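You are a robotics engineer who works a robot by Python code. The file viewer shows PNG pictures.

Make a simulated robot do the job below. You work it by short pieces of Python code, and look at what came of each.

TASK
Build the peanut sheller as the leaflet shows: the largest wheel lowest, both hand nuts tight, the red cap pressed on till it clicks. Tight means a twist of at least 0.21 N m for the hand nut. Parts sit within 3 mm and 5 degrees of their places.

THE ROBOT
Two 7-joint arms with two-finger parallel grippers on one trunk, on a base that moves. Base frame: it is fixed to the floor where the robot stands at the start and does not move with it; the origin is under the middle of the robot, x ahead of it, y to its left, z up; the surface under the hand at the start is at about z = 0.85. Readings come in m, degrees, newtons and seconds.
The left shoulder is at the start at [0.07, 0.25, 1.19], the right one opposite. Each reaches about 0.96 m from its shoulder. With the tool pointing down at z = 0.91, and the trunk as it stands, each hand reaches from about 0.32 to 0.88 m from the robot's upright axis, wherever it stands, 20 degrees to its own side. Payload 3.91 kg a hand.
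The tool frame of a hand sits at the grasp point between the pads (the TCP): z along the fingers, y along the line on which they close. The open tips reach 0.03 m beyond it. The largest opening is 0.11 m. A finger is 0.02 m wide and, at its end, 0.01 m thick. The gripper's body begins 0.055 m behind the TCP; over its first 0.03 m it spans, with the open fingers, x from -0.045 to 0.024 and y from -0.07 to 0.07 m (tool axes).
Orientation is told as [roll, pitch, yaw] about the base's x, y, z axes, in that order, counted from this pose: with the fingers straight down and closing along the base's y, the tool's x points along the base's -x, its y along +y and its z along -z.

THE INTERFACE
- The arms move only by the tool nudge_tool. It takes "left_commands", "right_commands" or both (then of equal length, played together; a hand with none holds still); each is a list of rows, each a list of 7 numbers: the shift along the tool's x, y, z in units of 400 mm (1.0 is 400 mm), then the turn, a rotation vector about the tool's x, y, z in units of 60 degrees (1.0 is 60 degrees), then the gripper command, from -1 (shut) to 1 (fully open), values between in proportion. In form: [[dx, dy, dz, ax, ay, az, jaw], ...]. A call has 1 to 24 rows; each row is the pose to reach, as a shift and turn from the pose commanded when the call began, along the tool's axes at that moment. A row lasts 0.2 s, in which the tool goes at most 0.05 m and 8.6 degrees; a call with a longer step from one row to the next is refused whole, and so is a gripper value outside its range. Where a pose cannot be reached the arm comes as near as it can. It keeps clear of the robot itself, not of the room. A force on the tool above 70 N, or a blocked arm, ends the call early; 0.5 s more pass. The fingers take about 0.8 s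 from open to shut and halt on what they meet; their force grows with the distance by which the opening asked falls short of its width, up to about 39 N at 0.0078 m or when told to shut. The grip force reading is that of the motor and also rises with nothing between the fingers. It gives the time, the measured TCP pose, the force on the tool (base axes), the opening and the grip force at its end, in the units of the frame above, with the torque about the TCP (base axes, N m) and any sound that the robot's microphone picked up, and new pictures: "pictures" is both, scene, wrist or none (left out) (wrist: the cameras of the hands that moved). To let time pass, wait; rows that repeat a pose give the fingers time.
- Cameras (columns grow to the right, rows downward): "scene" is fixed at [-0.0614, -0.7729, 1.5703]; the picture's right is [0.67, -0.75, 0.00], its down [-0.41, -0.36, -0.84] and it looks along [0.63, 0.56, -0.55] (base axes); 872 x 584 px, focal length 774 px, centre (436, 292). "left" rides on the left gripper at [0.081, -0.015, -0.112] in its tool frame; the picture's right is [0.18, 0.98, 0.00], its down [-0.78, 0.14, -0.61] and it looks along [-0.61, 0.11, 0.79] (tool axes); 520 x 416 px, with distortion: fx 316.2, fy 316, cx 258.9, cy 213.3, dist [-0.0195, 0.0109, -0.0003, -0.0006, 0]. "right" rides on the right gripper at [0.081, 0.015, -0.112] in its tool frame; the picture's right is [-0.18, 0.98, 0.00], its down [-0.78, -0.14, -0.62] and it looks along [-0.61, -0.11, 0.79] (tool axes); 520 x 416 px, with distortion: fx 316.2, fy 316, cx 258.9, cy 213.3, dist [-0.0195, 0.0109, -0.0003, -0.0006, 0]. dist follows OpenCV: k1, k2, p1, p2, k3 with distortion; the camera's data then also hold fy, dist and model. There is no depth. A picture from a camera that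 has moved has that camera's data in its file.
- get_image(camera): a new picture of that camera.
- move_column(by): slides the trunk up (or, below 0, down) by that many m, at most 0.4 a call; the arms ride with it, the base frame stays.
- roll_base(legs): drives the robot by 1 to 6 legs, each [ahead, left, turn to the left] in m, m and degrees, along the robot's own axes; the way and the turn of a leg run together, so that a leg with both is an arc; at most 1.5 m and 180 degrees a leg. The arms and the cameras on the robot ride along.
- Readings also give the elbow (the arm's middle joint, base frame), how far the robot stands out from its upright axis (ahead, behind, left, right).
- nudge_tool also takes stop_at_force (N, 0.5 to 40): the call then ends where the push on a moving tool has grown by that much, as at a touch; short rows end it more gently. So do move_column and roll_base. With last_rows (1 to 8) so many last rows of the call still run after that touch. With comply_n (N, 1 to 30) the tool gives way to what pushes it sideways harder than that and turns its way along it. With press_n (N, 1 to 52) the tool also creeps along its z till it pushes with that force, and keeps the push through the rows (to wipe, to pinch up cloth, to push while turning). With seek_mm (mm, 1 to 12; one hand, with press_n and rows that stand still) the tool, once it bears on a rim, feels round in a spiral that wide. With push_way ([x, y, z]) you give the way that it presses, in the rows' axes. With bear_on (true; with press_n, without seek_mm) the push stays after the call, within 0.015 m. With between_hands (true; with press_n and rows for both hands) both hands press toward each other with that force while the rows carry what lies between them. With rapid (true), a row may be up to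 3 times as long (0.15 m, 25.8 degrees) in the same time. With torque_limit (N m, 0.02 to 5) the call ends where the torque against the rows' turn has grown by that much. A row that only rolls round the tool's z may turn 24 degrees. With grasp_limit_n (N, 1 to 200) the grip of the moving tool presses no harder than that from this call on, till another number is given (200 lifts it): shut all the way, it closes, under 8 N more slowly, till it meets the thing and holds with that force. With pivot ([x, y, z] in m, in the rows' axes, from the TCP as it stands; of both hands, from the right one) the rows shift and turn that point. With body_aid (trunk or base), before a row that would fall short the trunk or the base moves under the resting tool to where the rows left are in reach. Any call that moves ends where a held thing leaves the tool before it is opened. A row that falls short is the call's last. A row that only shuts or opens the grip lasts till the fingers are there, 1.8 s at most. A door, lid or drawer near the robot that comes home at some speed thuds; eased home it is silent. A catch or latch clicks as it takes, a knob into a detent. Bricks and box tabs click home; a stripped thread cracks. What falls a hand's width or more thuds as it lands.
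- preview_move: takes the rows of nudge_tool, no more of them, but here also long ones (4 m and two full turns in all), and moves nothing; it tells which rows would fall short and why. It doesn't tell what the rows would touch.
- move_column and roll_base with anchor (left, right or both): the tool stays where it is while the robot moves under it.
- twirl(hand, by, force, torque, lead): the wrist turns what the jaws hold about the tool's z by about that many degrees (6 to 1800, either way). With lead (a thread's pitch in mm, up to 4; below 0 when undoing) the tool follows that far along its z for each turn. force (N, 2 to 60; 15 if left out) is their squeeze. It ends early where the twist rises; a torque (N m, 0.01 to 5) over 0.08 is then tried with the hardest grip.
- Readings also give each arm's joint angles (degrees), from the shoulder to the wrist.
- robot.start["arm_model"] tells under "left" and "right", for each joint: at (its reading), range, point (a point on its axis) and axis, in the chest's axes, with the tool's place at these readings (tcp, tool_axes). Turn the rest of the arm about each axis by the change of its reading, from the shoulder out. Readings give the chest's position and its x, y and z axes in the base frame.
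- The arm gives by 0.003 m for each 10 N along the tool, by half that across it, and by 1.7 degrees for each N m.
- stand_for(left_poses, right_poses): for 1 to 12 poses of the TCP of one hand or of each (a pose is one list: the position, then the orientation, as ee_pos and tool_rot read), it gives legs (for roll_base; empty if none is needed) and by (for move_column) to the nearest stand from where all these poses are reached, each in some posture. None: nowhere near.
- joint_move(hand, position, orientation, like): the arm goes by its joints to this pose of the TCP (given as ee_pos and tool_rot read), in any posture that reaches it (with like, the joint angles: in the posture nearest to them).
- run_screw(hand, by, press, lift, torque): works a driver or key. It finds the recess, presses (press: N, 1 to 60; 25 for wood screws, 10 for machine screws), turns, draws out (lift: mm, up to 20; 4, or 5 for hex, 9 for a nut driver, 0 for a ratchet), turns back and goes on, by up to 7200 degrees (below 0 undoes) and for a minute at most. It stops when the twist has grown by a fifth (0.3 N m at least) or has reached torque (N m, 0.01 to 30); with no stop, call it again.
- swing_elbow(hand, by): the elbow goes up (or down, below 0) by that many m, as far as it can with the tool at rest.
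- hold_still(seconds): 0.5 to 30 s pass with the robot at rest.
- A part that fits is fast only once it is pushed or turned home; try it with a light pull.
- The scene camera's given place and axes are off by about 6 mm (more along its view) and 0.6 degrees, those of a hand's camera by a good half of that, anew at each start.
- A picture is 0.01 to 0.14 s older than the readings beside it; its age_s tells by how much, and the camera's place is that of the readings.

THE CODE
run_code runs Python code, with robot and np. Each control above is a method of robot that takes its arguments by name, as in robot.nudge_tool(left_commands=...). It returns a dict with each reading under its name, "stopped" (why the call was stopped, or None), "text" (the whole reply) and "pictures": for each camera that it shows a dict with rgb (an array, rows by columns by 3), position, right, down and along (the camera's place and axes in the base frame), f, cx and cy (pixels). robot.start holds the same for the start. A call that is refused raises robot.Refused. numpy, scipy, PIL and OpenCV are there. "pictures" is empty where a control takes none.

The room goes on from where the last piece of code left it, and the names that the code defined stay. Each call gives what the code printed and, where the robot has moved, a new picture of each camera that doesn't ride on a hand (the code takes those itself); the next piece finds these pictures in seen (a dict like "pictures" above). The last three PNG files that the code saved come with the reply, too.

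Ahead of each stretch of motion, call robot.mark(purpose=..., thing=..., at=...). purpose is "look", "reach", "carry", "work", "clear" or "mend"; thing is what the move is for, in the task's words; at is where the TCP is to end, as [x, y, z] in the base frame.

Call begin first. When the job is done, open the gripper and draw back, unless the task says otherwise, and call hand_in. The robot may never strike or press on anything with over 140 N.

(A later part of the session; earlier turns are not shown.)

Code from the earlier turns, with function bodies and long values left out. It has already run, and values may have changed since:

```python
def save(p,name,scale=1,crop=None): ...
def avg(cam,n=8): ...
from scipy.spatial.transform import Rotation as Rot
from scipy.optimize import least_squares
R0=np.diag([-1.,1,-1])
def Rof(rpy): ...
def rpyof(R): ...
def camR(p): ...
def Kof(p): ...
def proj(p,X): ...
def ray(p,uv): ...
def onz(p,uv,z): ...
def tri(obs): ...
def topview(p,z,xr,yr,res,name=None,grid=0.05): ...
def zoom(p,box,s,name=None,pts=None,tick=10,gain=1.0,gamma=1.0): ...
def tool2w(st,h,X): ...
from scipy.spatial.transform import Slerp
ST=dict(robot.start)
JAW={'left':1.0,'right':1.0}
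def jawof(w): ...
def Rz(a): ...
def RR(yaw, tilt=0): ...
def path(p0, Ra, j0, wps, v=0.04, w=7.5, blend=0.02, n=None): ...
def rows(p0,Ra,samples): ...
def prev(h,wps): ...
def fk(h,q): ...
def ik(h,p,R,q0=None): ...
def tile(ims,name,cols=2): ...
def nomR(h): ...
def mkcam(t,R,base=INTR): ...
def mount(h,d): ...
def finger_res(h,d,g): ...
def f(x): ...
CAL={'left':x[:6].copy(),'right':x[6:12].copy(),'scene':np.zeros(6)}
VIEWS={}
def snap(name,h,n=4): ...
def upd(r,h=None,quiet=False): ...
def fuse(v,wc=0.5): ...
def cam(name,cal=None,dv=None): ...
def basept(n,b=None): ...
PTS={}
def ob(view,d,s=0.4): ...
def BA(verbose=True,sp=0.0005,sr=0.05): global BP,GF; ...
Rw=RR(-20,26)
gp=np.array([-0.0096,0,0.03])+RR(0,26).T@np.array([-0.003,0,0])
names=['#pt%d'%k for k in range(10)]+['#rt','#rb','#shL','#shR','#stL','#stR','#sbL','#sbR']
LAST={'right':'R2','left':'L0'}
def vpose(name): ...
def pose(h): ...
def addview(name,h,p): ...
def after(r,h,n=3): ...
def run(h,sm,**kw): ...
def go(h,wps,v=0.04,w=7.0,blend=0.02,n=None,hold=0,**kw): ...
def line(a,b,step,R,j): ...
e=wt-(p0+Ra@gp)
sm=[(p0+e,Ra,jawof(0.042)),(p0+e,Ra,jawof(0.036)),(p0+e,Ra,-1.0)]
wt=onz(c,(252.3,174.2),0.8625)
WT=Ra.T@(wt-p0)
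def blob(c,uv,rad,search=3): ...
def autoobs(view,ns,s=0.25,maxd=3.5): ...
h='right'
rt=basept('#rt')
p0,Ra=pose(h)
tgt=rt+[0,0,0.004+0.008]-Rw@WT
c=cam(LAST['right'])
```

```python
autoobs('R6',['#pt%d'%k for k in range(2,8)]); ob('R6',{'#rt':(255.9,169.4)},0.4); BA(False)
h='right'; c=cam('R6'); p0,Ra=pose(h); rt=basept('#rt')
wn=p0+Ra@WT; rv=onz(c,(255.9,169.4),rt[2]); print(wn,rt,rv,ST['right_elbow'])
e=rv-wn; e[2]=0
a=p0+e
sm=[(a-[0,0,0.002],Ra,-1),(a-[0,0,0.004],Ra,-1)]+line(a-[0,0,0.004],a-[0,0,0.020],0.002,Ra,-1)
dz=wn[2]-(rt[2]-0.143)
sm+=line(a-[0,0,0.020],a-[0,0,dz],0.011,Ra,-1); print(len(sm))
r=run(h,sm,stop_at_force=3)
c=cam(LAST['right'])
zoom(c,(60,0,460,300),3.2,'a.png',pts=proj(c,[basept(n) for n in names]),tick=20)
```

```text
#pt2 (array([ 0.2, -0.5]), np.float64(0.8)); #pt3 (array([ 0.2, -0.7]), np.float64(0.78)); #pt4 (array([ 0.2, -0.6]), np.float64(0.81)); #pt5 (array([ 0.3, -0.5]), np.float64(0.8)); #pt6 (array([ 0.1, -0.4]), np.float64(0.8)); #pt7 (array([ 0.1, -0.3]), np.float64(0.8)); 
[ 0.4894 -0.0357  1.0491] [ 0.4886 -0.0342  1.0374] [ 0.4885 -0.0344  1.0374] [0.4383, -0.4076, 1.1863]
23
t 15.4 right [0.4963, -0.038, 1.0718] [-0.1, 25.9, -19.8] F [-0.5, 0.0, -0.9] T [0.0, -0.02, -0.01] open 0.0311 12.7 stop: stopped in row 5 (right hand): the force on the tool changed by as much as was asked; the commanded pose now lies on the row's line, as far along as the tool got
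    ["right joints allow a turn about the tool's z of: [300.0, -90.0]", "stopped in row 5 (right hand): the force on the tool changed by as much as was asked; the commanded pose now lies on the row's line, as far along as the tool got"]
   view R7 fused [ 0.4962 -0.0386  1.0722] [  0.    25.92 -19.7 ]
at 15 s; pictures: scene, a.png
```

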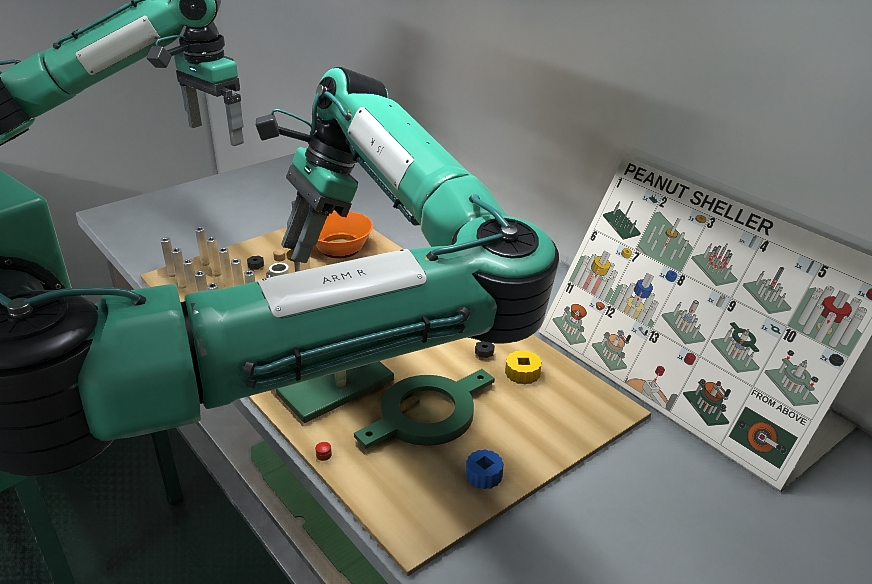

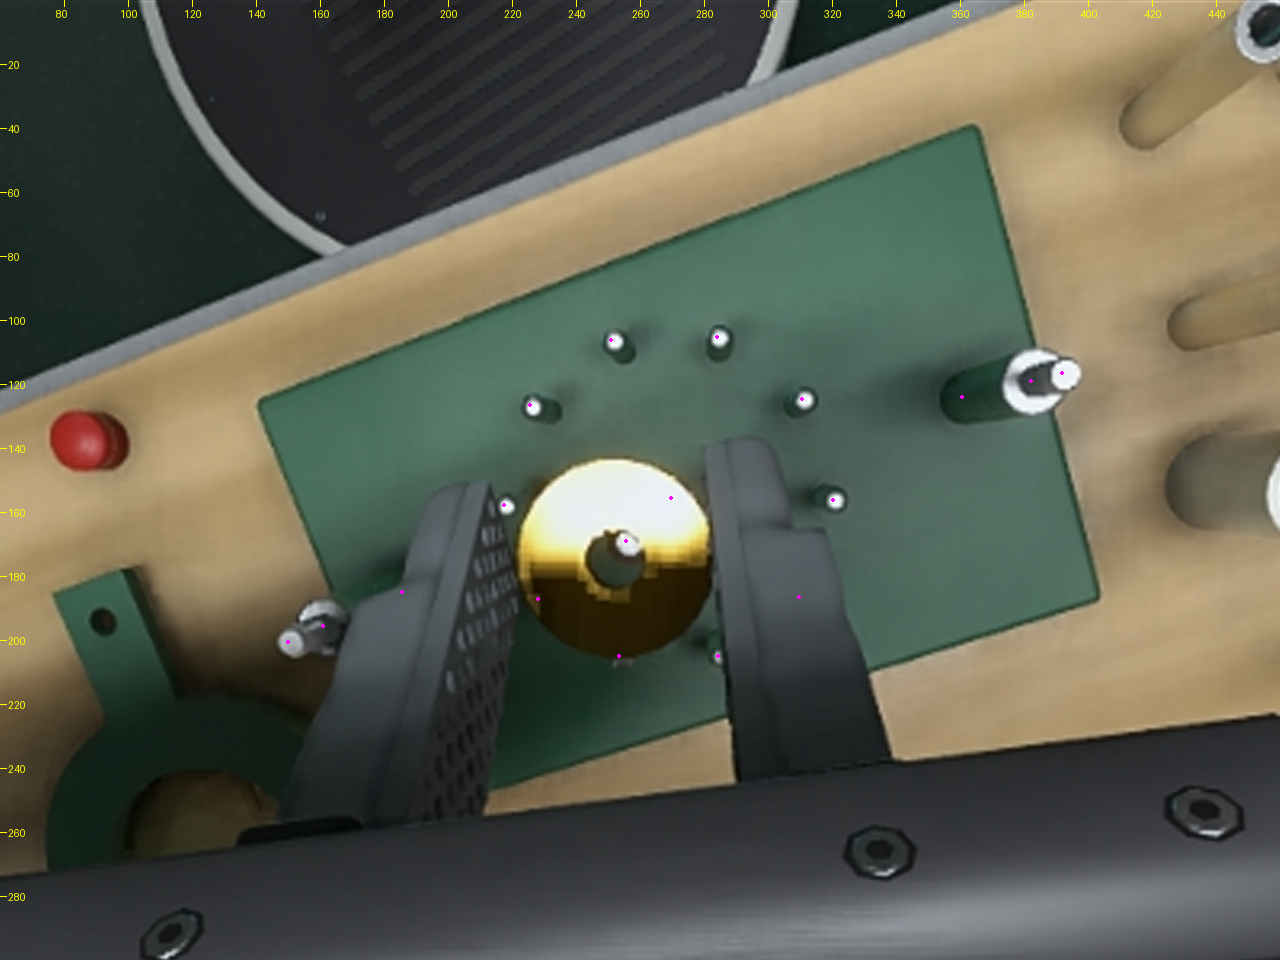

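```python
autoobs('R7',['#pt%d'%k for k in range(2,7)]+['#stL','#stR']); BA(False)
c=cam('R7'); zoom(c,(220,140,290,210),14,'a.png',pts=proj(c,[basept('#rt')]))
for n in('R5','R6','R7'):
    print(n,vpose(n)[0],rpyof(vpose(n)[1]).round(2),'read',VIEWS[n]['p'],'cam',fuse(VIEWS[n],1)[0])
p0,Ra=pose('right'); print(p0+Ra@WT-basept('#rt'))
print(r['text'])
```

```text
#pt2 (array([0.8, 0.4]), np.float64(0.8)); #pt3 (array([0.8, 0.3]), np.float64(0.82)); #pt4 (array([0.9, 0.4]), np.float64(0.83)); #pt5 (array([1. , 0.3]), np.float64(0.8)); #pt6 (array([0.8, 0.5]), np.float64(0.8)); #stL (array([ 0.2, -0.1]), np.float64(0.88)); #stR (array([1.1, 0. ]), np.float64(0.75)); 
R5 [ 0.4883 -0.0931  1.0899] [  0.01  25.86 -20.26] read [ 0.4883 -0.0936  1.0903] cam [ 0.4889 -0.0928  1.0899]
R6 [ 0.4958 -0.0378  1.0776] [ -0.16  25.93 -19.79] read [ 0.4955 -0.0381  1.077 ] cam [ 0.4954 -0.0375  1.0785]
R7 [ 0.496  -0.0388  1.0725] [ -0.02  25.96 -19.72] read [ 0.4963 -0.038   1.0718] cam [ 0.4961 -0.0391  1.0725]
[ 0.0009 -0.0024  0.0069]
t: 15.4
left_ee_pos: [0.6225, 0.3342, 1.1061]
left_tool_rot: [0.0, 0.2, 0.0]
left_contact_force: [-0.1, 0.0, 0.3]
left_wrist_torque: [-0.03, 0.03, 0.0]
left_opening: 0.11
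left_grasp_force: 0.0
left_joint angles: [77.9, 47.7, -55.8, 92.2, 81.9, -115.2, 40.2]
left_elbow: [0.3467, 0.5346, 1.1427]
right_ee_pos: [0.4963, -0.038, 1.0718]
right_tool_rot: [-0.1, 25.9, -19.8]
right_contact_force: [-0.5, 0.0, -0.9]
right_wrist_torque: [0.0, -0.02, -0.01]
right_opening: 0.0311
right_grasp_force: 12.7
right_joint angles: [88.1, 26.1, -79.7, 98.4, -64.3, 97.8, -84.1]
right_elbow: [0.4392, -0.4092, 1.1845]
right joints allow a turn about the tool's z of: [300.0, -90.0]
trunk travel left (down, up): [-0.627, 0.313]
robot x, y, heading: [-0.0015, -0.001, -0.0]
stands out: [0.68, 0.29, 0.621, 0.48]
chest position: [0.0051, 0.0014, 1.1913]
chest axes: [[1.0, 0.0, -0.0043], [0.0, 1.0, -0.0008], [0.0043, 0.0008, 1.0]]
stopped in row 5 (right hand): the force on the tool changed by as much as was asked; the commanded pose now lies on the row's line, as far along as the tool got
at 15 s; pictures: a.png
```

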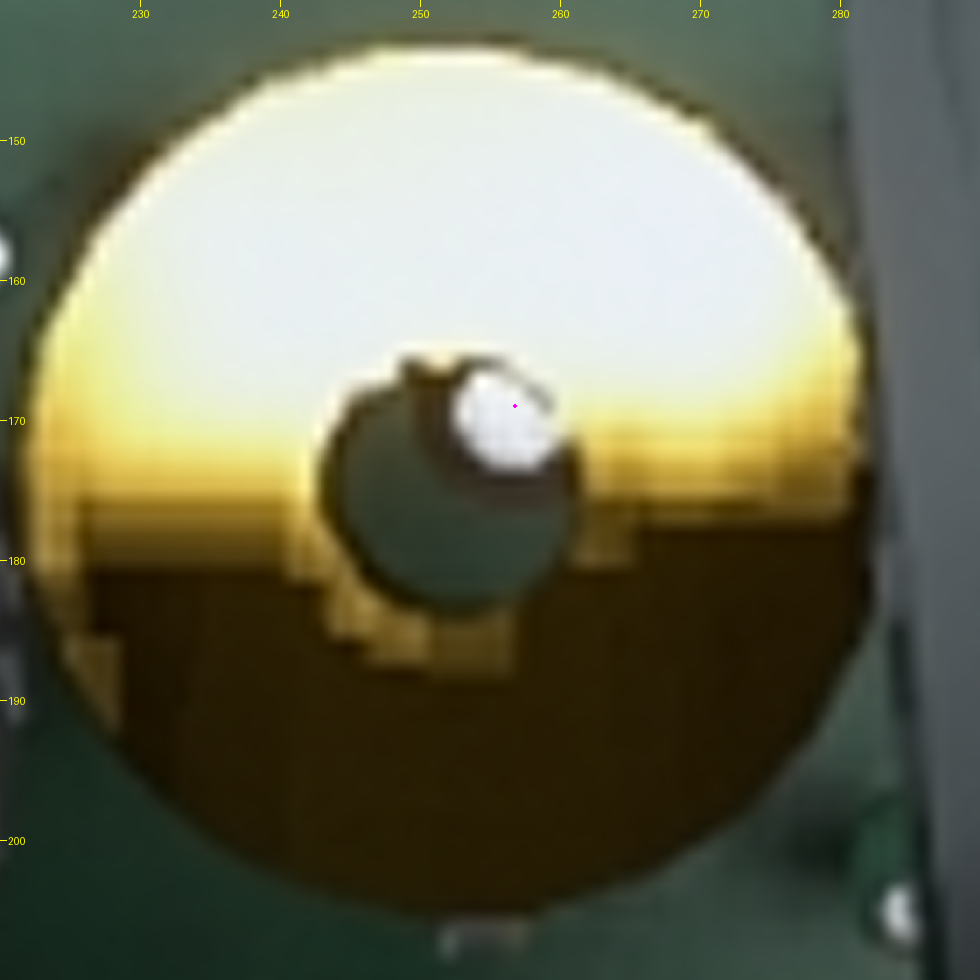

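```python
Rc=R0.copy()
for Ra_,Rb_ in [(Rof([0,0.1,0]),RR(-15,26)),(Rof([0.2,26,-14.7]),Rw),(vpose('R2')[1],Rw),(vpose('R4')[1],Rw),(vpose('R5')[1],Rw)]: Rc=Rc@Ra_.T@Rb_
print(rpyof(Rc))
CMD={'right':(vpose('R7')[0].copy(),Rc),'left':(np.array([0.6222,0.3337,1.1062]),R0.copy())}
def meas(h): return vpose(LAST[h])
def pose(h): return CMD[h]
LOG=[]
def settle_cmd(h,p0,Ra,sm,r,kw):
    import re
    if r['stopped'] and not kw.get('last_rows'):
        m=re.search(r'row (\d+)',r['stopped']); k=int(m.group(1))-1 if m else len(sm)-1
        pts=[p0]+[s[0] for s in sm[:k+1]]; pm=meas(h)[0]; best=(1e9,None,None)
        for i in range(len(pts)-1):
            d=pts[i+1]-pts[i]; t=np.clip((pm-pts[i])@d/max(d@d,1e-12),0,1); q=pts[i]+t*d
            if np.linalg.norm(q-pm)<=best[0]: best=(np.linalg.norm(q-pm),q,sm[i][1])
        CMD[h]=(best[1],best[2])
    else: CMD[h]=(sm[-1][0].copy(),sm[-1][1].copy())
    if kw.get('press_n') or kw.get('comply_n') or (r['stopped'] and kw.get('last_rows')): CMD[h]=(meas(h)[0].copy(),CMD[h][1])
    print('   meas-cmd mm',((meas(h)[0]-CMD[h][0])*1e3).round(1),np.degrees(Rot.from_matrix(meas(h)[1]@CMD[h][1].T).as_rotvec()).round(2)); LOG.append((LAST[h],CMD[h]))
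def upd(r,h=None,quiet=False):
    for k in r:
        if k not in('pictures','text'): ST[k]=r[k]
    for hh in ([h] if h else['left','right']):
        print('t',ST['t'],hh,ST[hh+'_ee_pos'],ST[hh+'_tool_rot'],'F',ST[hh+'_contact_force'],'T',ST[hh+'_wrist_torque'],'open',ST[hh+'_opening'],ST[hh+'_grasp_force'])
    extra=[l for l in r['text'].split('\n') if not l.startswith(('t:','left_','right_','trunk travel','robot x','stands out','chest ','right joints allow','left joints allow'))]
    if extra: print('   ',extra)
    return r
def run(h,sm,**kw):
    p0,Ra=pose(h); r=robot.nudge_tool(**{h+'_commands':rows(p0,Ra,sm)},**kw)
    if not r['stopped'] or kw.get('last_rows'): JAW[h]=sm[-1][2]
    after(r,h); settle_cmd(h,p0,Ra,sm,r,kw); return r
h='right'; p0,Ra=pose(h); a=p0+[-0.0009,0.0024,0]
r=run(h,[(p0+(a-p0)*0.5+[0,0,0.0005],Ra,-1),(a+[0,0,0.0005],Ra,-1),(a,Ra,-1)])
autoobs(LAST[h],['#pt%d'%k for k in range(2,7)]+['#stL','#stR']); BA(False)
c=cam(LAST[h]); zoom(c,(220,140,290,210),14,'a.png',pts=proj(c,[basept('#rt')]))
p0,Ra=meas('right'); print(p0+Ra@WT-basept('#rt'))
```

```text
[  0.0031  26.0591 -19.9021]
t 16.0 right [0.4957, -0.0361, 1.072] [-0.1, 25.9, -19.8] F [0.4, -0.5, -0.4] T [0.02, 0.01, -0.03] open 0.0311 12.4
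   view R8 fused [ 0.4951 -0.037   1.0722] [ -0.13  25.92 -19.76]
   meas-cmd mm [ 0.  -0.5 -0.3] [-0.16 -0.09  0.2 ]
#pt2 (array([-0.2, -0.5]), np.float64(0.8)); #pt3 (array([-0.1, -0.6]), np.float64(0.85)); #pt4 (array([-0.2, -0.4]), np.float64(0.8)); #pt5 (array([-0.3, -0.2]), np.float64(0.83)); #pt6 (array([-0.3, -0.4]), np.float64(0.81)); #stL (array([-0.9, -0.6]), np.float64(0.88)); #stR (array([-0.2, -1. ]), np.float64(0.76)); 
[ 0.0006 -0.0006  0.0067]
at 16 s; pictures: scene, a.png
```

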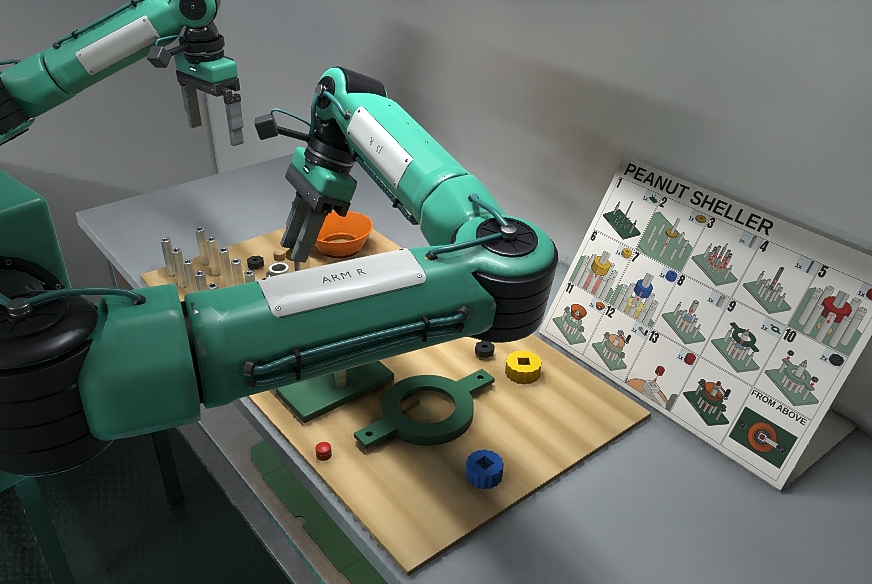

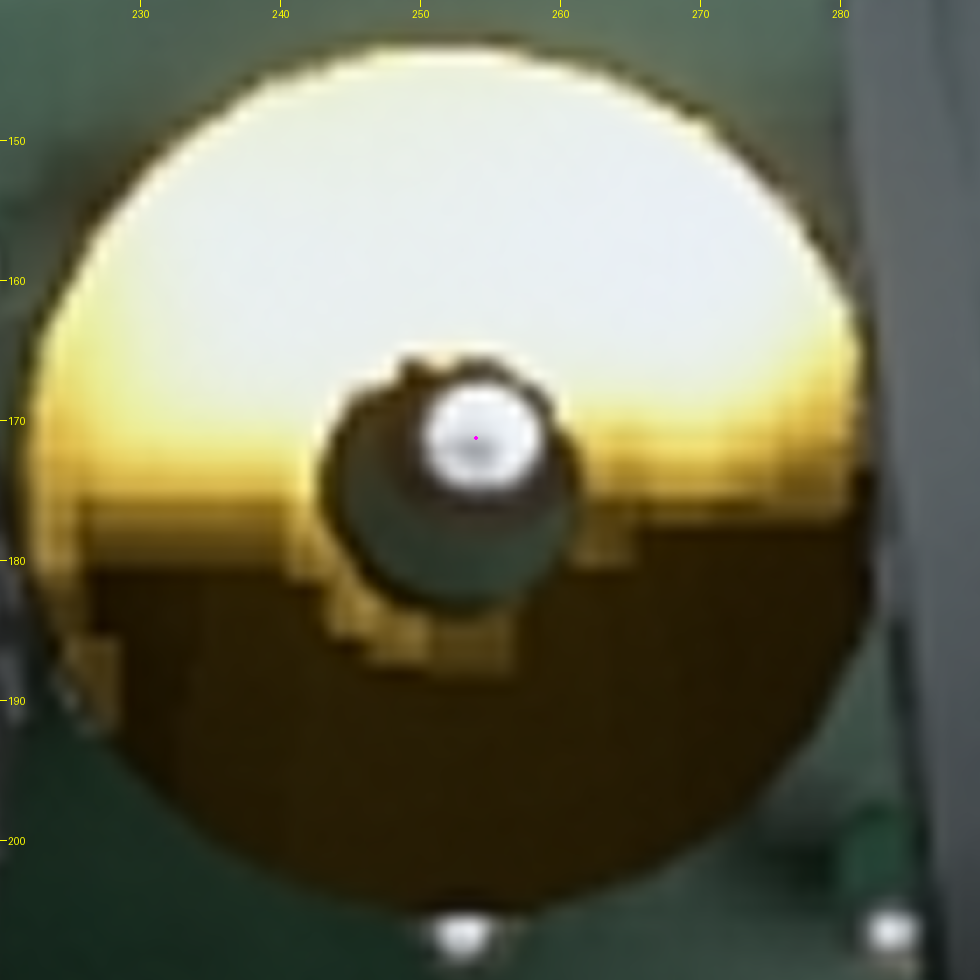

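```python
h='right'; p0,Ra=pose(h); a=p0+[-0.0007,0.0005,0]
sm=[(a-[0,0,0.0003],Ra,-1)]+line(a,a-[0,0,0.012],0.0015,Ra,-1)
dz=0.0067+0.143
sm+=line(a-[0,0,0.012],a-[0,0,dz],0.010,Ra,-1); print(len(sm))
r=run(h,sm,stop_at_force=4)
c=cam(LAST['right'])
zoom(c,(60,0,460,300),3.2,'a.png',pts=proj(c,[basept(n) for n in names]),tick=20)
```

```text
23
t 23.8 right [0.4936, -0.0366, 0.9312] [0.0, 25.9, -19.8] F [1.0, 2.0, -0.5] T [0.06, -0.02, 0.02] open 0.0311 12.4
    ["stopped in row 23 (right hand): the force on the tool changed by as much as was asked; the commanded pose now lies on the row's line, as far along as the tool got"]
   view R9 fused [ 0.494  -0.0366  0.9317] [  0.03  25.92 -19.8 ]
   meas-cmd mm [-0.4 -0.6  0. ] [-0.02 -0.14  0.09]
at 24 s; pictures: scene, a.png
```

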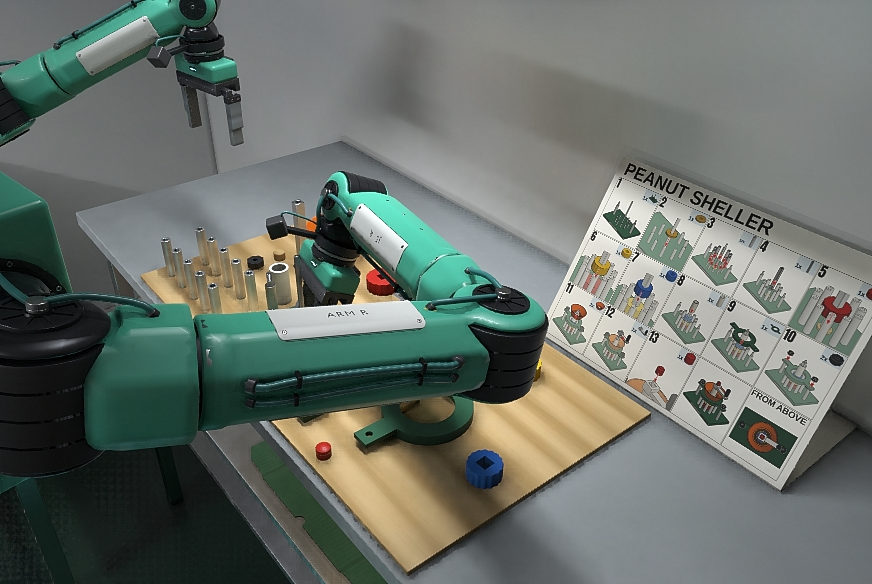

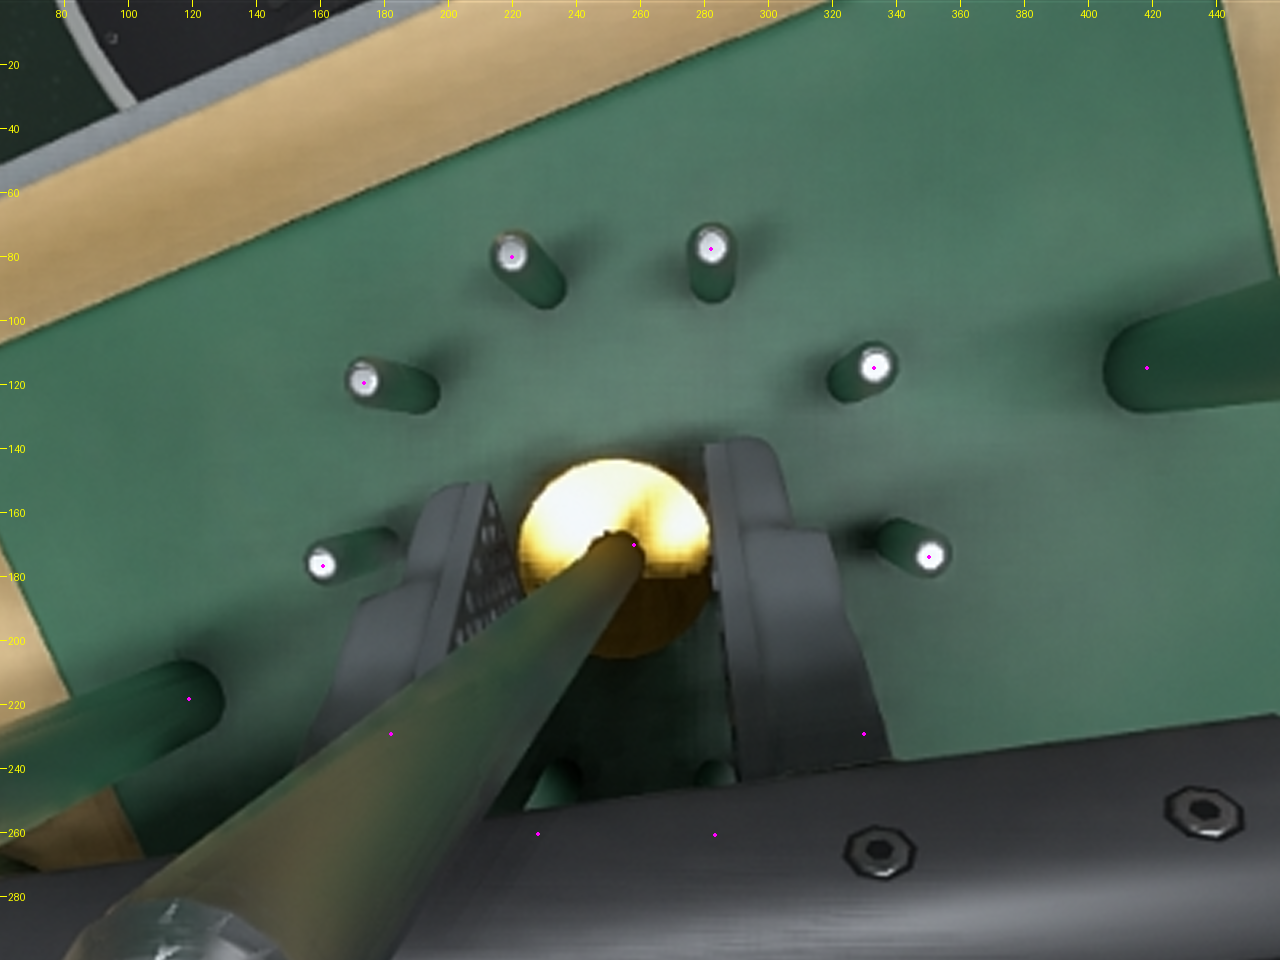

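```python
autoobs('R9',['#pt%d'%k for k in range(2,8)]); 
ob('R9',{'#pb4':(282.4,87.6),'#pb5':(230.4,90.0),'#pb6':(190.8,122.5),'#pb3':(324.9,119.2),'#sbL':(419.5,114.6)},0.7)
BA()
h='right'; p0,Ra=pose(h)
robot.mark(purpose='clear',thing='brass washer',at=[0.48,-0.38,1.02])
j=jawof(0.042)
sm=[(p0,Ra,j),(p0,Ra,j)]+path(p0,Ra,j,[(p0+[0.004,-0.002,0.04],Ra),(p0+[0.012,-0.005,0.17],Ra),([0.49,-0.15,1.11],RR(-15,18)),([0.48,-0.38,1.02],RR(-10,0),jawof(0.07))],v=0.04,blend=0.03)
print(len(sm))
r=run(h,sm)
c=snap('S3','scene',8); zoom(c,(140,190,420,420),5,'a.png')
c=cam(LAST['right']); zoom(c,(0,0,520,300),2.7,'b.png',tick=20)
```

```text
#pt2 (array([ 0.2, -0.5]), np.float64(0.78)); #pt3 (array([ 0.3, -0.6]), np.float64(0.8)); #pt4 (array([ 0.1, -0.7]), np.float64(0.8)); #pt5 (array([ 0. , -0.5]), np.float64(0.78)); #pt6 (array([-0.1, -0.6]), np.float64(0.78)); #pt7 (array([-0.4, -0.6]), np.float64(0.77)); 
L0 rms 0.21 {} [-0.  0.  0.]
R0 rms 0.28 {} [-0.4 -0.2  0.2]
R1 rms 0.35 {} [0.6 0.3 0.1]
R2 rms 0.11 {} [-0.1  0.3 -0.2]
R5 rms 0.23 {} [-0.4  0.1 -0.3]
R6 rms 0.09 {} [ 0.2 -0.  -0.2]
R7 rms 0.19 {} [-0.4 -0.3  0.2]
R8 rms 0.15 {} [0.4 0.  0.4]
R9 rms 0.23 {} [ 0.2 -0.1 -0.2]
S1 rms 0.20 {} 
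S2 rms 0.26 {} 
left [ 0.1157 -0.4134 -6.4179] [-0.3719 -0.2739  0.0801]
right [-6.307   3.0161  3.4326] [ 0.1034 -0.3258 -0.0952]
scene [-9.1747 -3.3419  4.2803] [-0.5288 -0.3726 -0.1641]
BP [ 0.4885 -0.0341 -9.7516  0.873   0.0481  0.0299  0.1644  0.0949  0.0697  0.0921] 
sd [0.0004 0.0003 0.0582 0.0011 0.0001 0.0003 0.0005 0.0002 0.0005 0.0005]
{'bcNR': [0.3202, -0.4001, 0.8571], 'blue': [0.4859, -0.3731, 0.879], 'brN': [0.4303, -0.227, 0.8736], 'brc1': [0.4136, -0.2382, 0.8737], 'brc2': [0.4183, -0.211, 0.8733], 'brc3': [0.4606, -0.2472, 0.8739], 'cap': [0.3754, -0.1998, 0.8693], 'nutL': [0.6049, 0.2393, 0.8714], 'nutR': [0.6778, -0.2202, 0.8735], 'peg': [0.6522, 0.2335, 0.8685], 'washer': [0.4215, -0.359, 0.8614]}
17
t 28.8 right [0.4837, -0.3804, 1.0174] [0.2, 0.1, -10.0] F [-1.0, 0.4, -0.2] T [0.01, -0.01, 0.02] open 0.07 0.1
   view R10 fused [ 0.4838 -0.3805  1.0183] [ 0.12  0.09 -9.96]
   meas-cmd mm [ 3.8 -0.5 -1.7] [0.13 0.06 0.04]
at 29 s; pictures: scene, a.png, b.png
```

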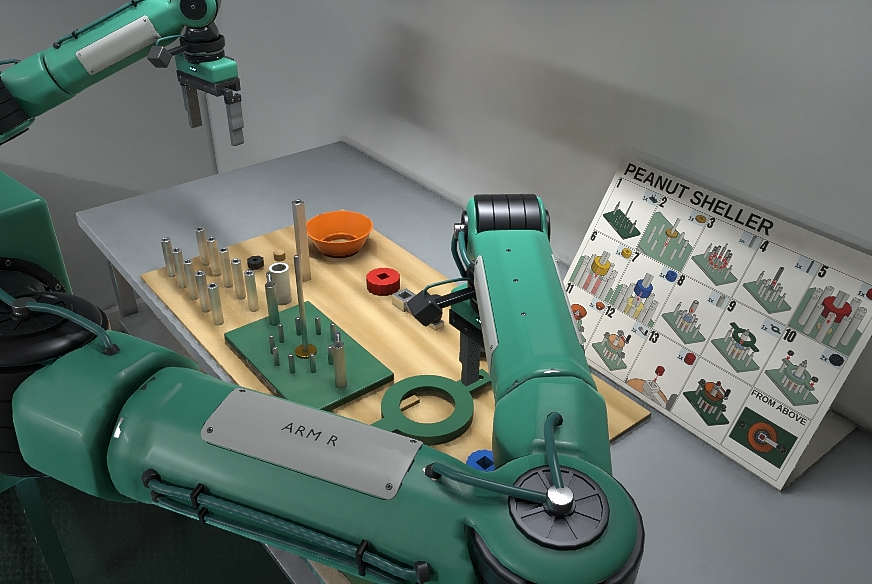

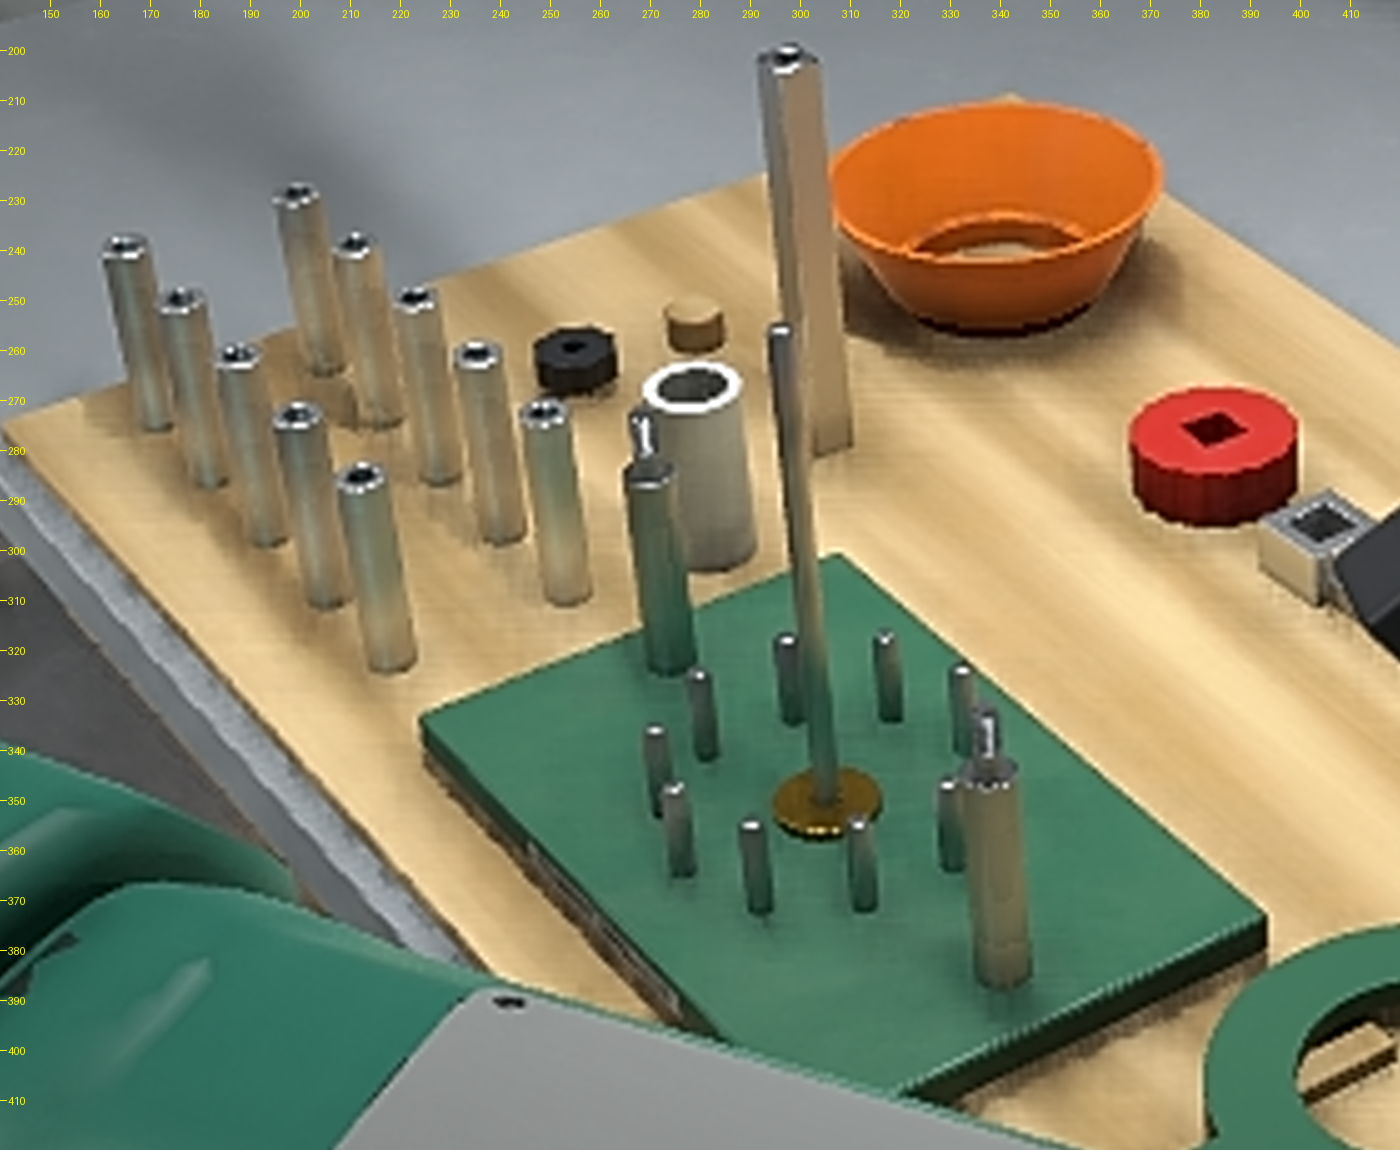

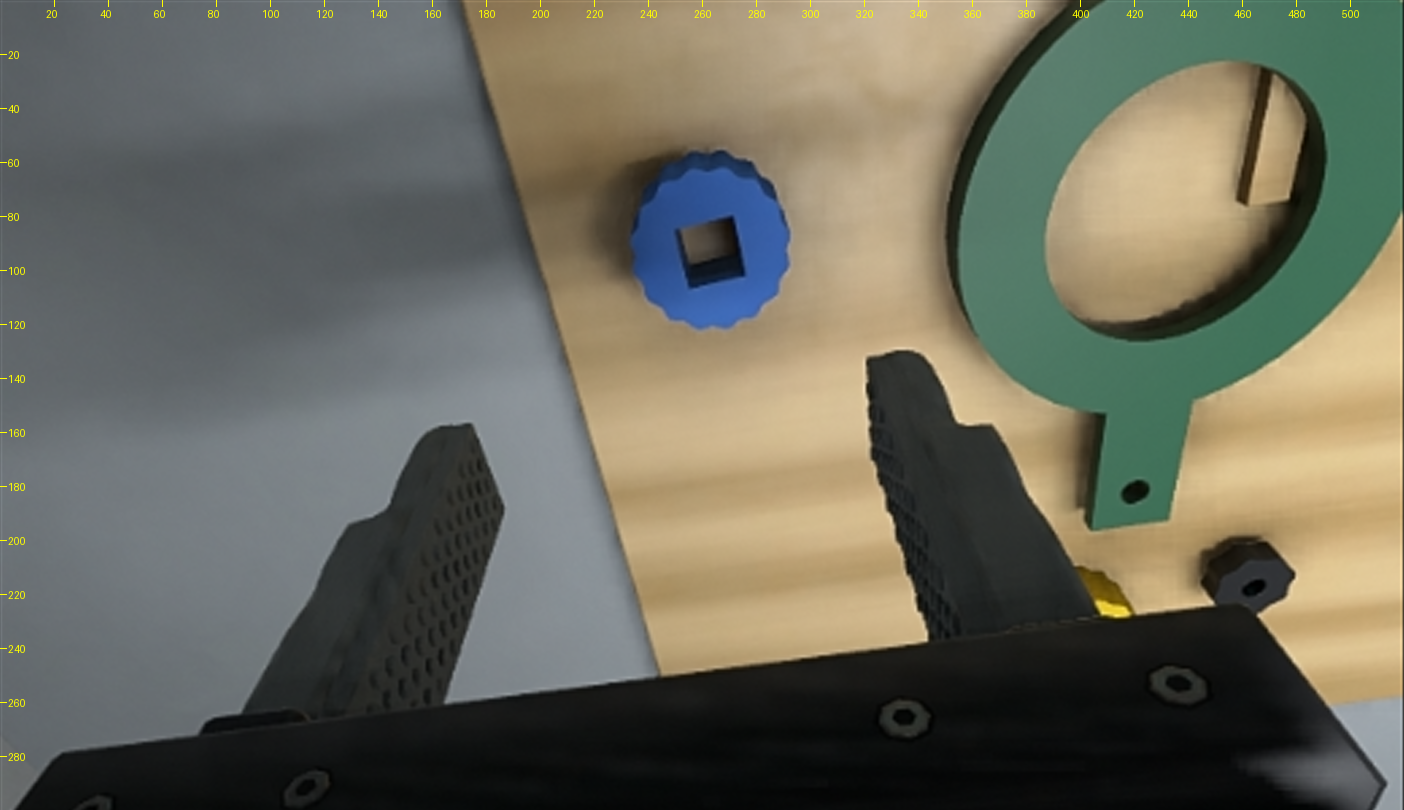

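```python
c=cam('S3'); ZB=0.858
tt={'A0':(212.2,285.2),'A1':(199.5,272.8),'A2':(187.4,260.9),'A3':(176.1,250.0),'A4':(164.9,239.3),'B0':(248.8,272.5),'B1':(235.2,260.8),'B2':(222.9,249.6),'B3':(210.7,239.0),'B4':(199.2,228.9)}
def upright(c,top,bot,z0=ZB):
    b=onz(c,bot,z0); f=lambda x:np.r_[proj(c,x)[0]-top,proj(c,[x[0],x[1],z0])[0]-bot]
    s=least_squares(f,b+[0,0,0.07]); return s.x,s.fun.round(1)
print(upright(c,tt['A0'],(218.3,321.5)),upright(c,tt['B0'],(253.3,308.3)),upright(c,tt['B1'],(239.9,296.4)))
print('shaft',upright(c,(297.3,201.5),(304.5,278.2)),'spacer',upright(c,(278.4,267.3),(281.8,299.2)))
for k in tt: print(k,onz(c,tt[k],ZB+0.069))
zoom(cam('R9'),(400,0,520,260),4,'a.png');zoom(cam('R8'),(390,0,520,200),6,'b.png')
zoom(cam('R10'),(220,40,310,130),10,'c.png',gamma=0.7)
```

```text
(array([0.4588, 0.1448, 0.9265]), array([-0.1,  0. ,  0.1, -0. ])) (array([0.5194, 0.1339, 0.9265]), array([-0.3,  0. ,  0.3, -0. ])) (array([0.5262, 0.1787, 0.927 ]), array([-0.3,  0.1,  0.4, -0.1]))
shaft (array([0.6359, 0.1437, 1.0056]), array([-0.1,  0. ,  0.1, -0. ])) spacer (array([0.5677, 0.1208, 0.92  ]), array([-0.2,  0. ,  0.2, -0. ]))
A0 [0.4585 0.1441 0.927 ]
A1 [0.4663 0.1894 0.927 ]
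A2 [0.4743 0.2349 0.927 ]
A3 [0.4817 0.2789 0.927 ]
A4 [0.4892 0.3242 0.927 ]
B0 [0.5194 0.133  0.927 ]
B1 [0.5266 0.1785 0.927 ]
B2 [0.5347 0.2233 0.927 ]
B3 [0.5421 0.2684 0.927 ]
B4 [0.5496 0.3131 0.927 ]
at 29 s; pictures: a.png, b.png, c.png
```

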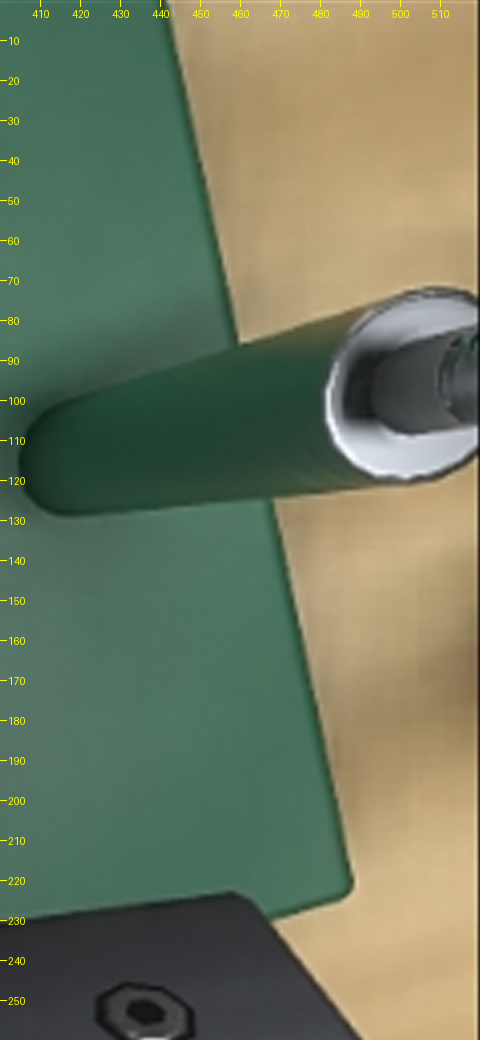

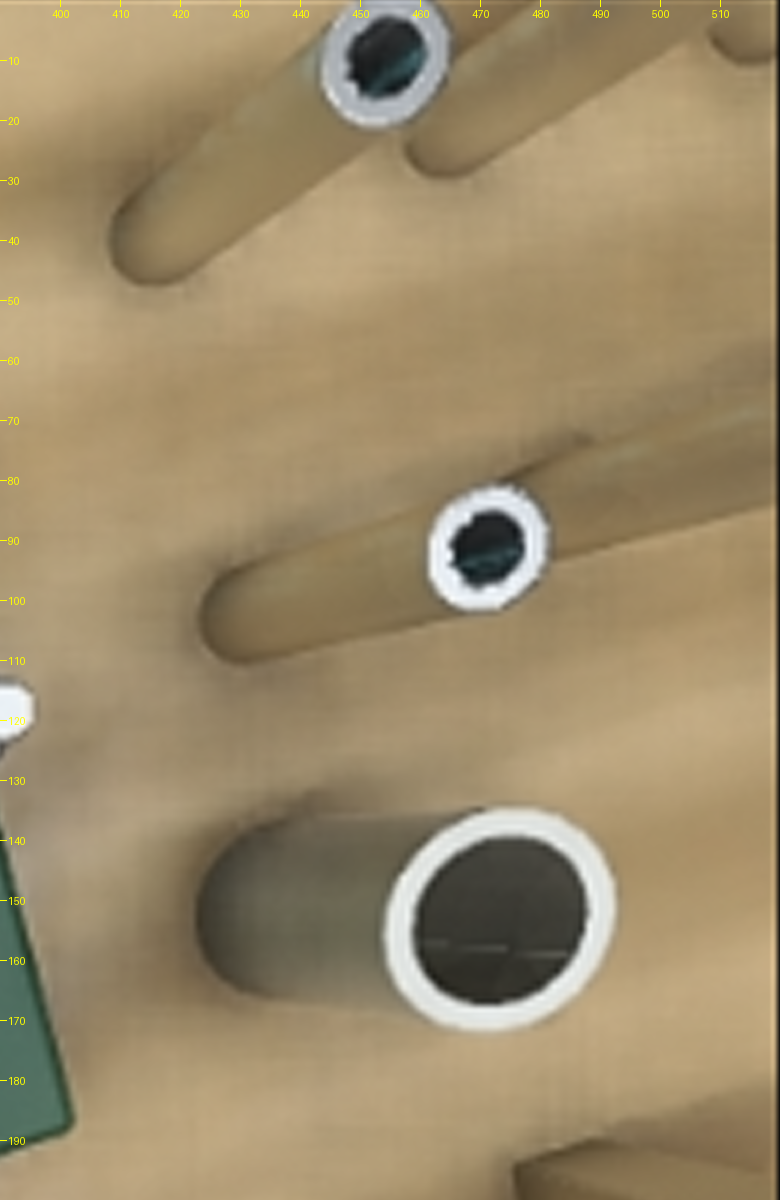

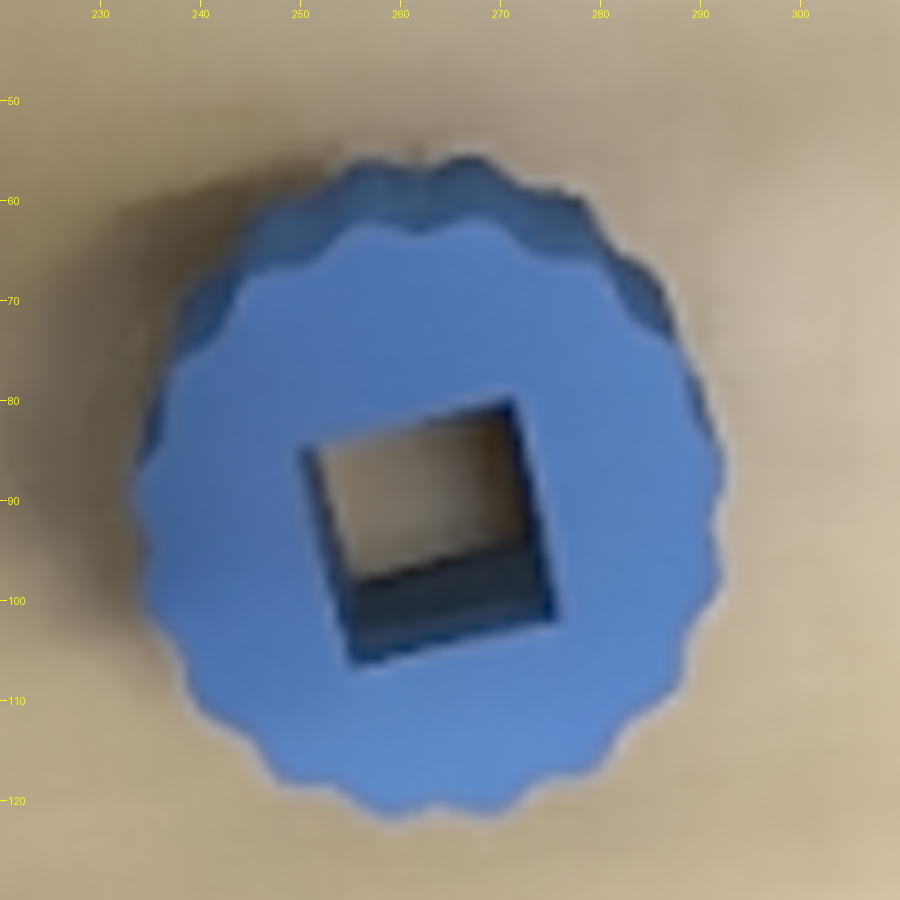

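```python
TUB={k:onz(cam('S3'),tt[k],ZB+0.069) for k in tt}
GT=np.array([0,0,0.022])
for yaw,ks in [(-99.75,(0,5)),(-63.75,(1,6)),(-27.75,(2,7)),(8.25,(3,8)),(44.25,(4,9)),(80.25,(0,5))]:
    R=RR(yaw,26); P=[]
    for t in('A0','B4'): P+=[TUB[t]-[0,0,0.008]-R@GT+[0,0,dz] for dz in(0.12,0)]
    for k in ks: P+=[basept('#pb%d'%k)+[0,0,0.061+dz]-R@GT for dz in(0.13,0)]
    print(yaw,prev('left',[(p,R) for p in P]))
    print([ik('left',p,R,[85,40,-75,105,70,-100,80+yaw])[:2] for p in (P[0],P[2],P[4],P[7])])
```

```text
-99.75 every row is in reach
[(array([  96.,   28.,  -91.,  119.,   92., -115.,  -10.]), np.float64(0.0)), (array([  91.,   49.,  -85.,  111.,   75., -115.,  -42.]), np.float64(0.0)), (array([  99.,    0.,  -91.,   85.,   91., -115.,  -17.]), np.float64(0.0)), (array([  82.,    3.,  -92.,  102.,   81., -115.,   -1.]), np.float64(0.0))]
-63.75 every row is in reach
[(array([  95.,   29.,  -90.,  111.,  104., -115.,   20.]), np.float64(0.0)), (array([  98.,   45.,  -95.,  100.,   91., -115.,  -10.]), np.float64(0.0)), (array([  99.,    4.,  -93.,   80.,  105., -115.,   14.]), np.float64(0.0)), (array([  79.,    0.,  -88.,   90.,   91., -115.,   28.]), np.float64(0.0))]
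-27.75 every row is in reach
[(array([  88.,   32.,  -81.,  106.,  110., -115.,   52.]), np.float64(0.0)), (array([  97.,   46.,  -94.,   92.,  103., -115.,   20.]), np.float64(0.0)), (array([  92.,   11.,  -83.,   84.,  111., -115.,   51.]), np.float64(0.0)), (array([  74.,    1.,  -79.,   82.,   94., -113.,   56.]), np.float64(0.0))]
8.25 every row is in reach
[(array([  79.,   38.,  -70.,  107.,  112., -110.,   83.]), np.float64(0.0)), (array([  86.,   49.,  -79.,   89.,  108., -115.,   53.]), np.float64(0.0)), (array([  81.,   18.,  -69.,   94.,  110., -111.,   91.]), np.float64(0.0)), (array([  71.,    6.,  -74.,   81.,   95., -104.,   84.]), np.float64(0.0))]
44.25 every row is in reach
[(array([ 74.,  45., -64., 113., 110., -98., 114.]), np.float64(0.0)), (array([  75.,   54.,  -63.,   92.,  108., -108.,   87.]), np.float64(0.0)), (array([ 77.,  24., -65., 107., 106., -97., 128.]), np.float64(0.0)), (array([ 68.,  14., -70.,  88.,  92., -92., 115.]), np.float64(0.0))]
80.25 every row is in reach
[(array([ 72.,  52., -62., 122., 102., -85., 149.]), np.float64(0.0)), (array([ 72.,  63., -61., 101., 107., -92., 119.]), np.float64(0.0)), (array([ 77.,  21., -64., 100.,  92., -89., 157.]), np.float64(0.0)), (array([ 65.,  28., -73., 117.,  79., -79., 164.]), np.float64(0.0))]
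at 29 s; pictures: scene
```

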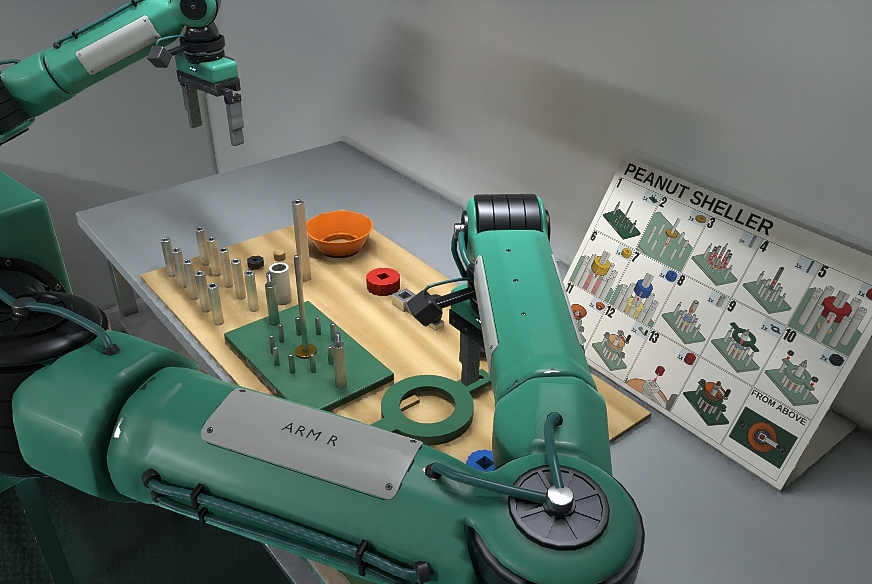

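```python
def boxpts(x,y,z,s=0.005):
    g=[np.linspace(a,b,max(2,int(np.ceil((b-a)/s))+1)) for a,b in(x,y,z)]
    P=np.stack(np.meshgrid(*g,indexing='ij'),-1).reshape(-1,3)
    m=np.zeros(len(P),bool)
    for i,(a,b) in enumerate((x,y,z)): m|=np.isclose(P[:,i],a)|np.isclose(P[:,i],b)
    return P[m]
def cylpts(c,r,z0,z1,s=0.005):
    a=np.linspace(0,2*np.pi,max(12,int(2*np.pi*r/s)),endpoint=False)
    return np.array([[c[0]+r*np.cos(t),c[1]+r*np.sin(t),z] for z in np.linspace(z0,z1,max(2,int((z1-z0)/s)+1)) for t in a])
def handpts(h,w):
    s=1 if h=='right' else -1; d={}
    f=np.r_[boxpts((-.01,.01),(w/2,w/2+.0105),(0.008,.03),.004),boxpts((-.0115,.0115),(w/2,w/2+.016),(-.055,0.008),.004)]
    d['finger']=np.r_[f,f*[1,-1,1]]
    d['body']=np.r_[boxpts((-.045,.024),(-.07,.07),(-.085,-.055)),boxpts((-.03,.024),(-.06,.06),(-.1,-.085)),cylpts((0,0),.036,-.15,-.1),cylpts((0,0),.06,-.24,-.15,.01)]
    t,R=mount(h,CAL[h]); d['cam']=np.r_[t+boxpts((-.016,.016),(-.016,.016),(-.03,.004))@R.T,boxpts((.03,.085),(-.008+min(0,s*.016),.008+max(0,s*.016)),(-.135,-.117))]
    return d
OBST={}
def setob(n,p,r,zt): OBST[n]=(np.array(p[:2],float),r,zt)
def baseobst():
    setob('rod',basept('#rt'),.0036,basept('#rt')[2])
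    for s in'LR': setob('post'+s,basept('#sh'+s),.0085,basept('#sh'+s)[2]); setob('stud'+s,basept('#st'+s),.004,basept('#st'+s)[2])
    for k in range(10): setob('pin%d'%k,basept('#pt%d'%k),.0036,basept('#pt%d'%k)[2])
baseobst()
for k in TUB: setob(k,TUB[k],.008,TUB[k][2])
setob('shaft',(0.636,0.144),.011,1.007); setob('spacer',(0.568,0.121),.016,0.921); setob('hopper',(0.765,0.18),.066,0.905); setob('nutL',PTS['nutL'],.016,.873)
def clear(h,sm,held=None,skip=(),show=4,start=True):
    res={}; p0,Ra=pose(h); seq=([(p0,Ra,JAW[h])] if start else [])+list(sm); fine=[]
    for a,b in zip(seq[:-1],seq[1:]):
        n=max(1,int(np.linalg.norm(b[0]-a[0])/0.008)); sl=Slerp([0,1],Rot.from_matrix([a[1],b[1]]))
        fine+=[(a[0]+(b[0]-a[0])*t,sl(t).as_matrix(),b[2]) for t in np.arange(1,n+1)/n]
    cache={}
    for i,(p,R,j) in enumerate(fine):
        w=round(max((j+1)*0.055,0 if held is None else held[1]),3)
        if w not in cache:
            cache[w]=handpts(h,w)
            if held is not None: cache[w]['held']=held[0]
        for part,Q in cache[w].items():
            X=p+Q@R.T; zm=X[:,2].min()
            for n,(c,r,zt) in OBST.items():
                if n in skip or (n,part) in skip or zm-zt>0.03 or np.linalg.norm(c-p[:2])>0.3: continue
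                a=np.hypot(X[:,0]-c[0],X[:,1]-c[1])-r; b=X[:,2]-zt
                d=np.where((a>0)&(b>0),np.hypot(a,b),np.maximum(a,b)).min()
                if d<res.get((n,part),(9,))[0]: res[(n,part)]=(d,round(i/len(fine),2))
    o=sorted(res.items(),key=lambda x:x[1][0])
    if show: print('   clear:',[(k[0],k[1],round(v[0]*1e3,1),v[1]) for k,v in o[:show]])
    return o[0][1][0] if o else 1
def plan(h,wps,**kw):
    p0,Ra=pose(h); return path(p0,Ra,JAW[h],wps,**kw)
h='left'; R=RR(80.25,26)
robot.mark(purpose='reach',thing='roller 1',at=list(map(float,TUB['B0']-[0,0,0.008]-R@GT)))
sm=plan(h,[([0.545,0.21,1.07],RR(48,26),jawof(0.06))],w=7.0); clear(h,sm)
r=run(h,sm+[sm[-1]]); print(ST['left_joint angles'],ST['left_elbow'])
c=cam(LAST[h]); zoom(c,(0,0,520,300),2.7,'a.png',tick=20,pts=proj(c,[basept(n) for n in names]+list(TUB.values())))
```

```text
clear: [('rod', 'finger', np.float64(209.7), 0.94)]
t 31.6 left [0.5453, 0.2086, 1.0702] [0.5, 26.0, 48.0] F [-0.2, 0.6, -0.5] T [-0.02, 0.04, -0.02] open 0.0602 0.0
   view L1 fused [0.5447 0.2085 1.0705] [ 0.47 26.   47.93]
   meas-cmd mm [-0.3 -1.5  0.5] [ 0.28  0.32 -0.28]
[85.4, 48.5, -75.6, 99.3, 114.6, -96.9, 102.3] [0.3509, 0.5376, 1.1714]
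at 32 s; pictures: scene, a.png
```

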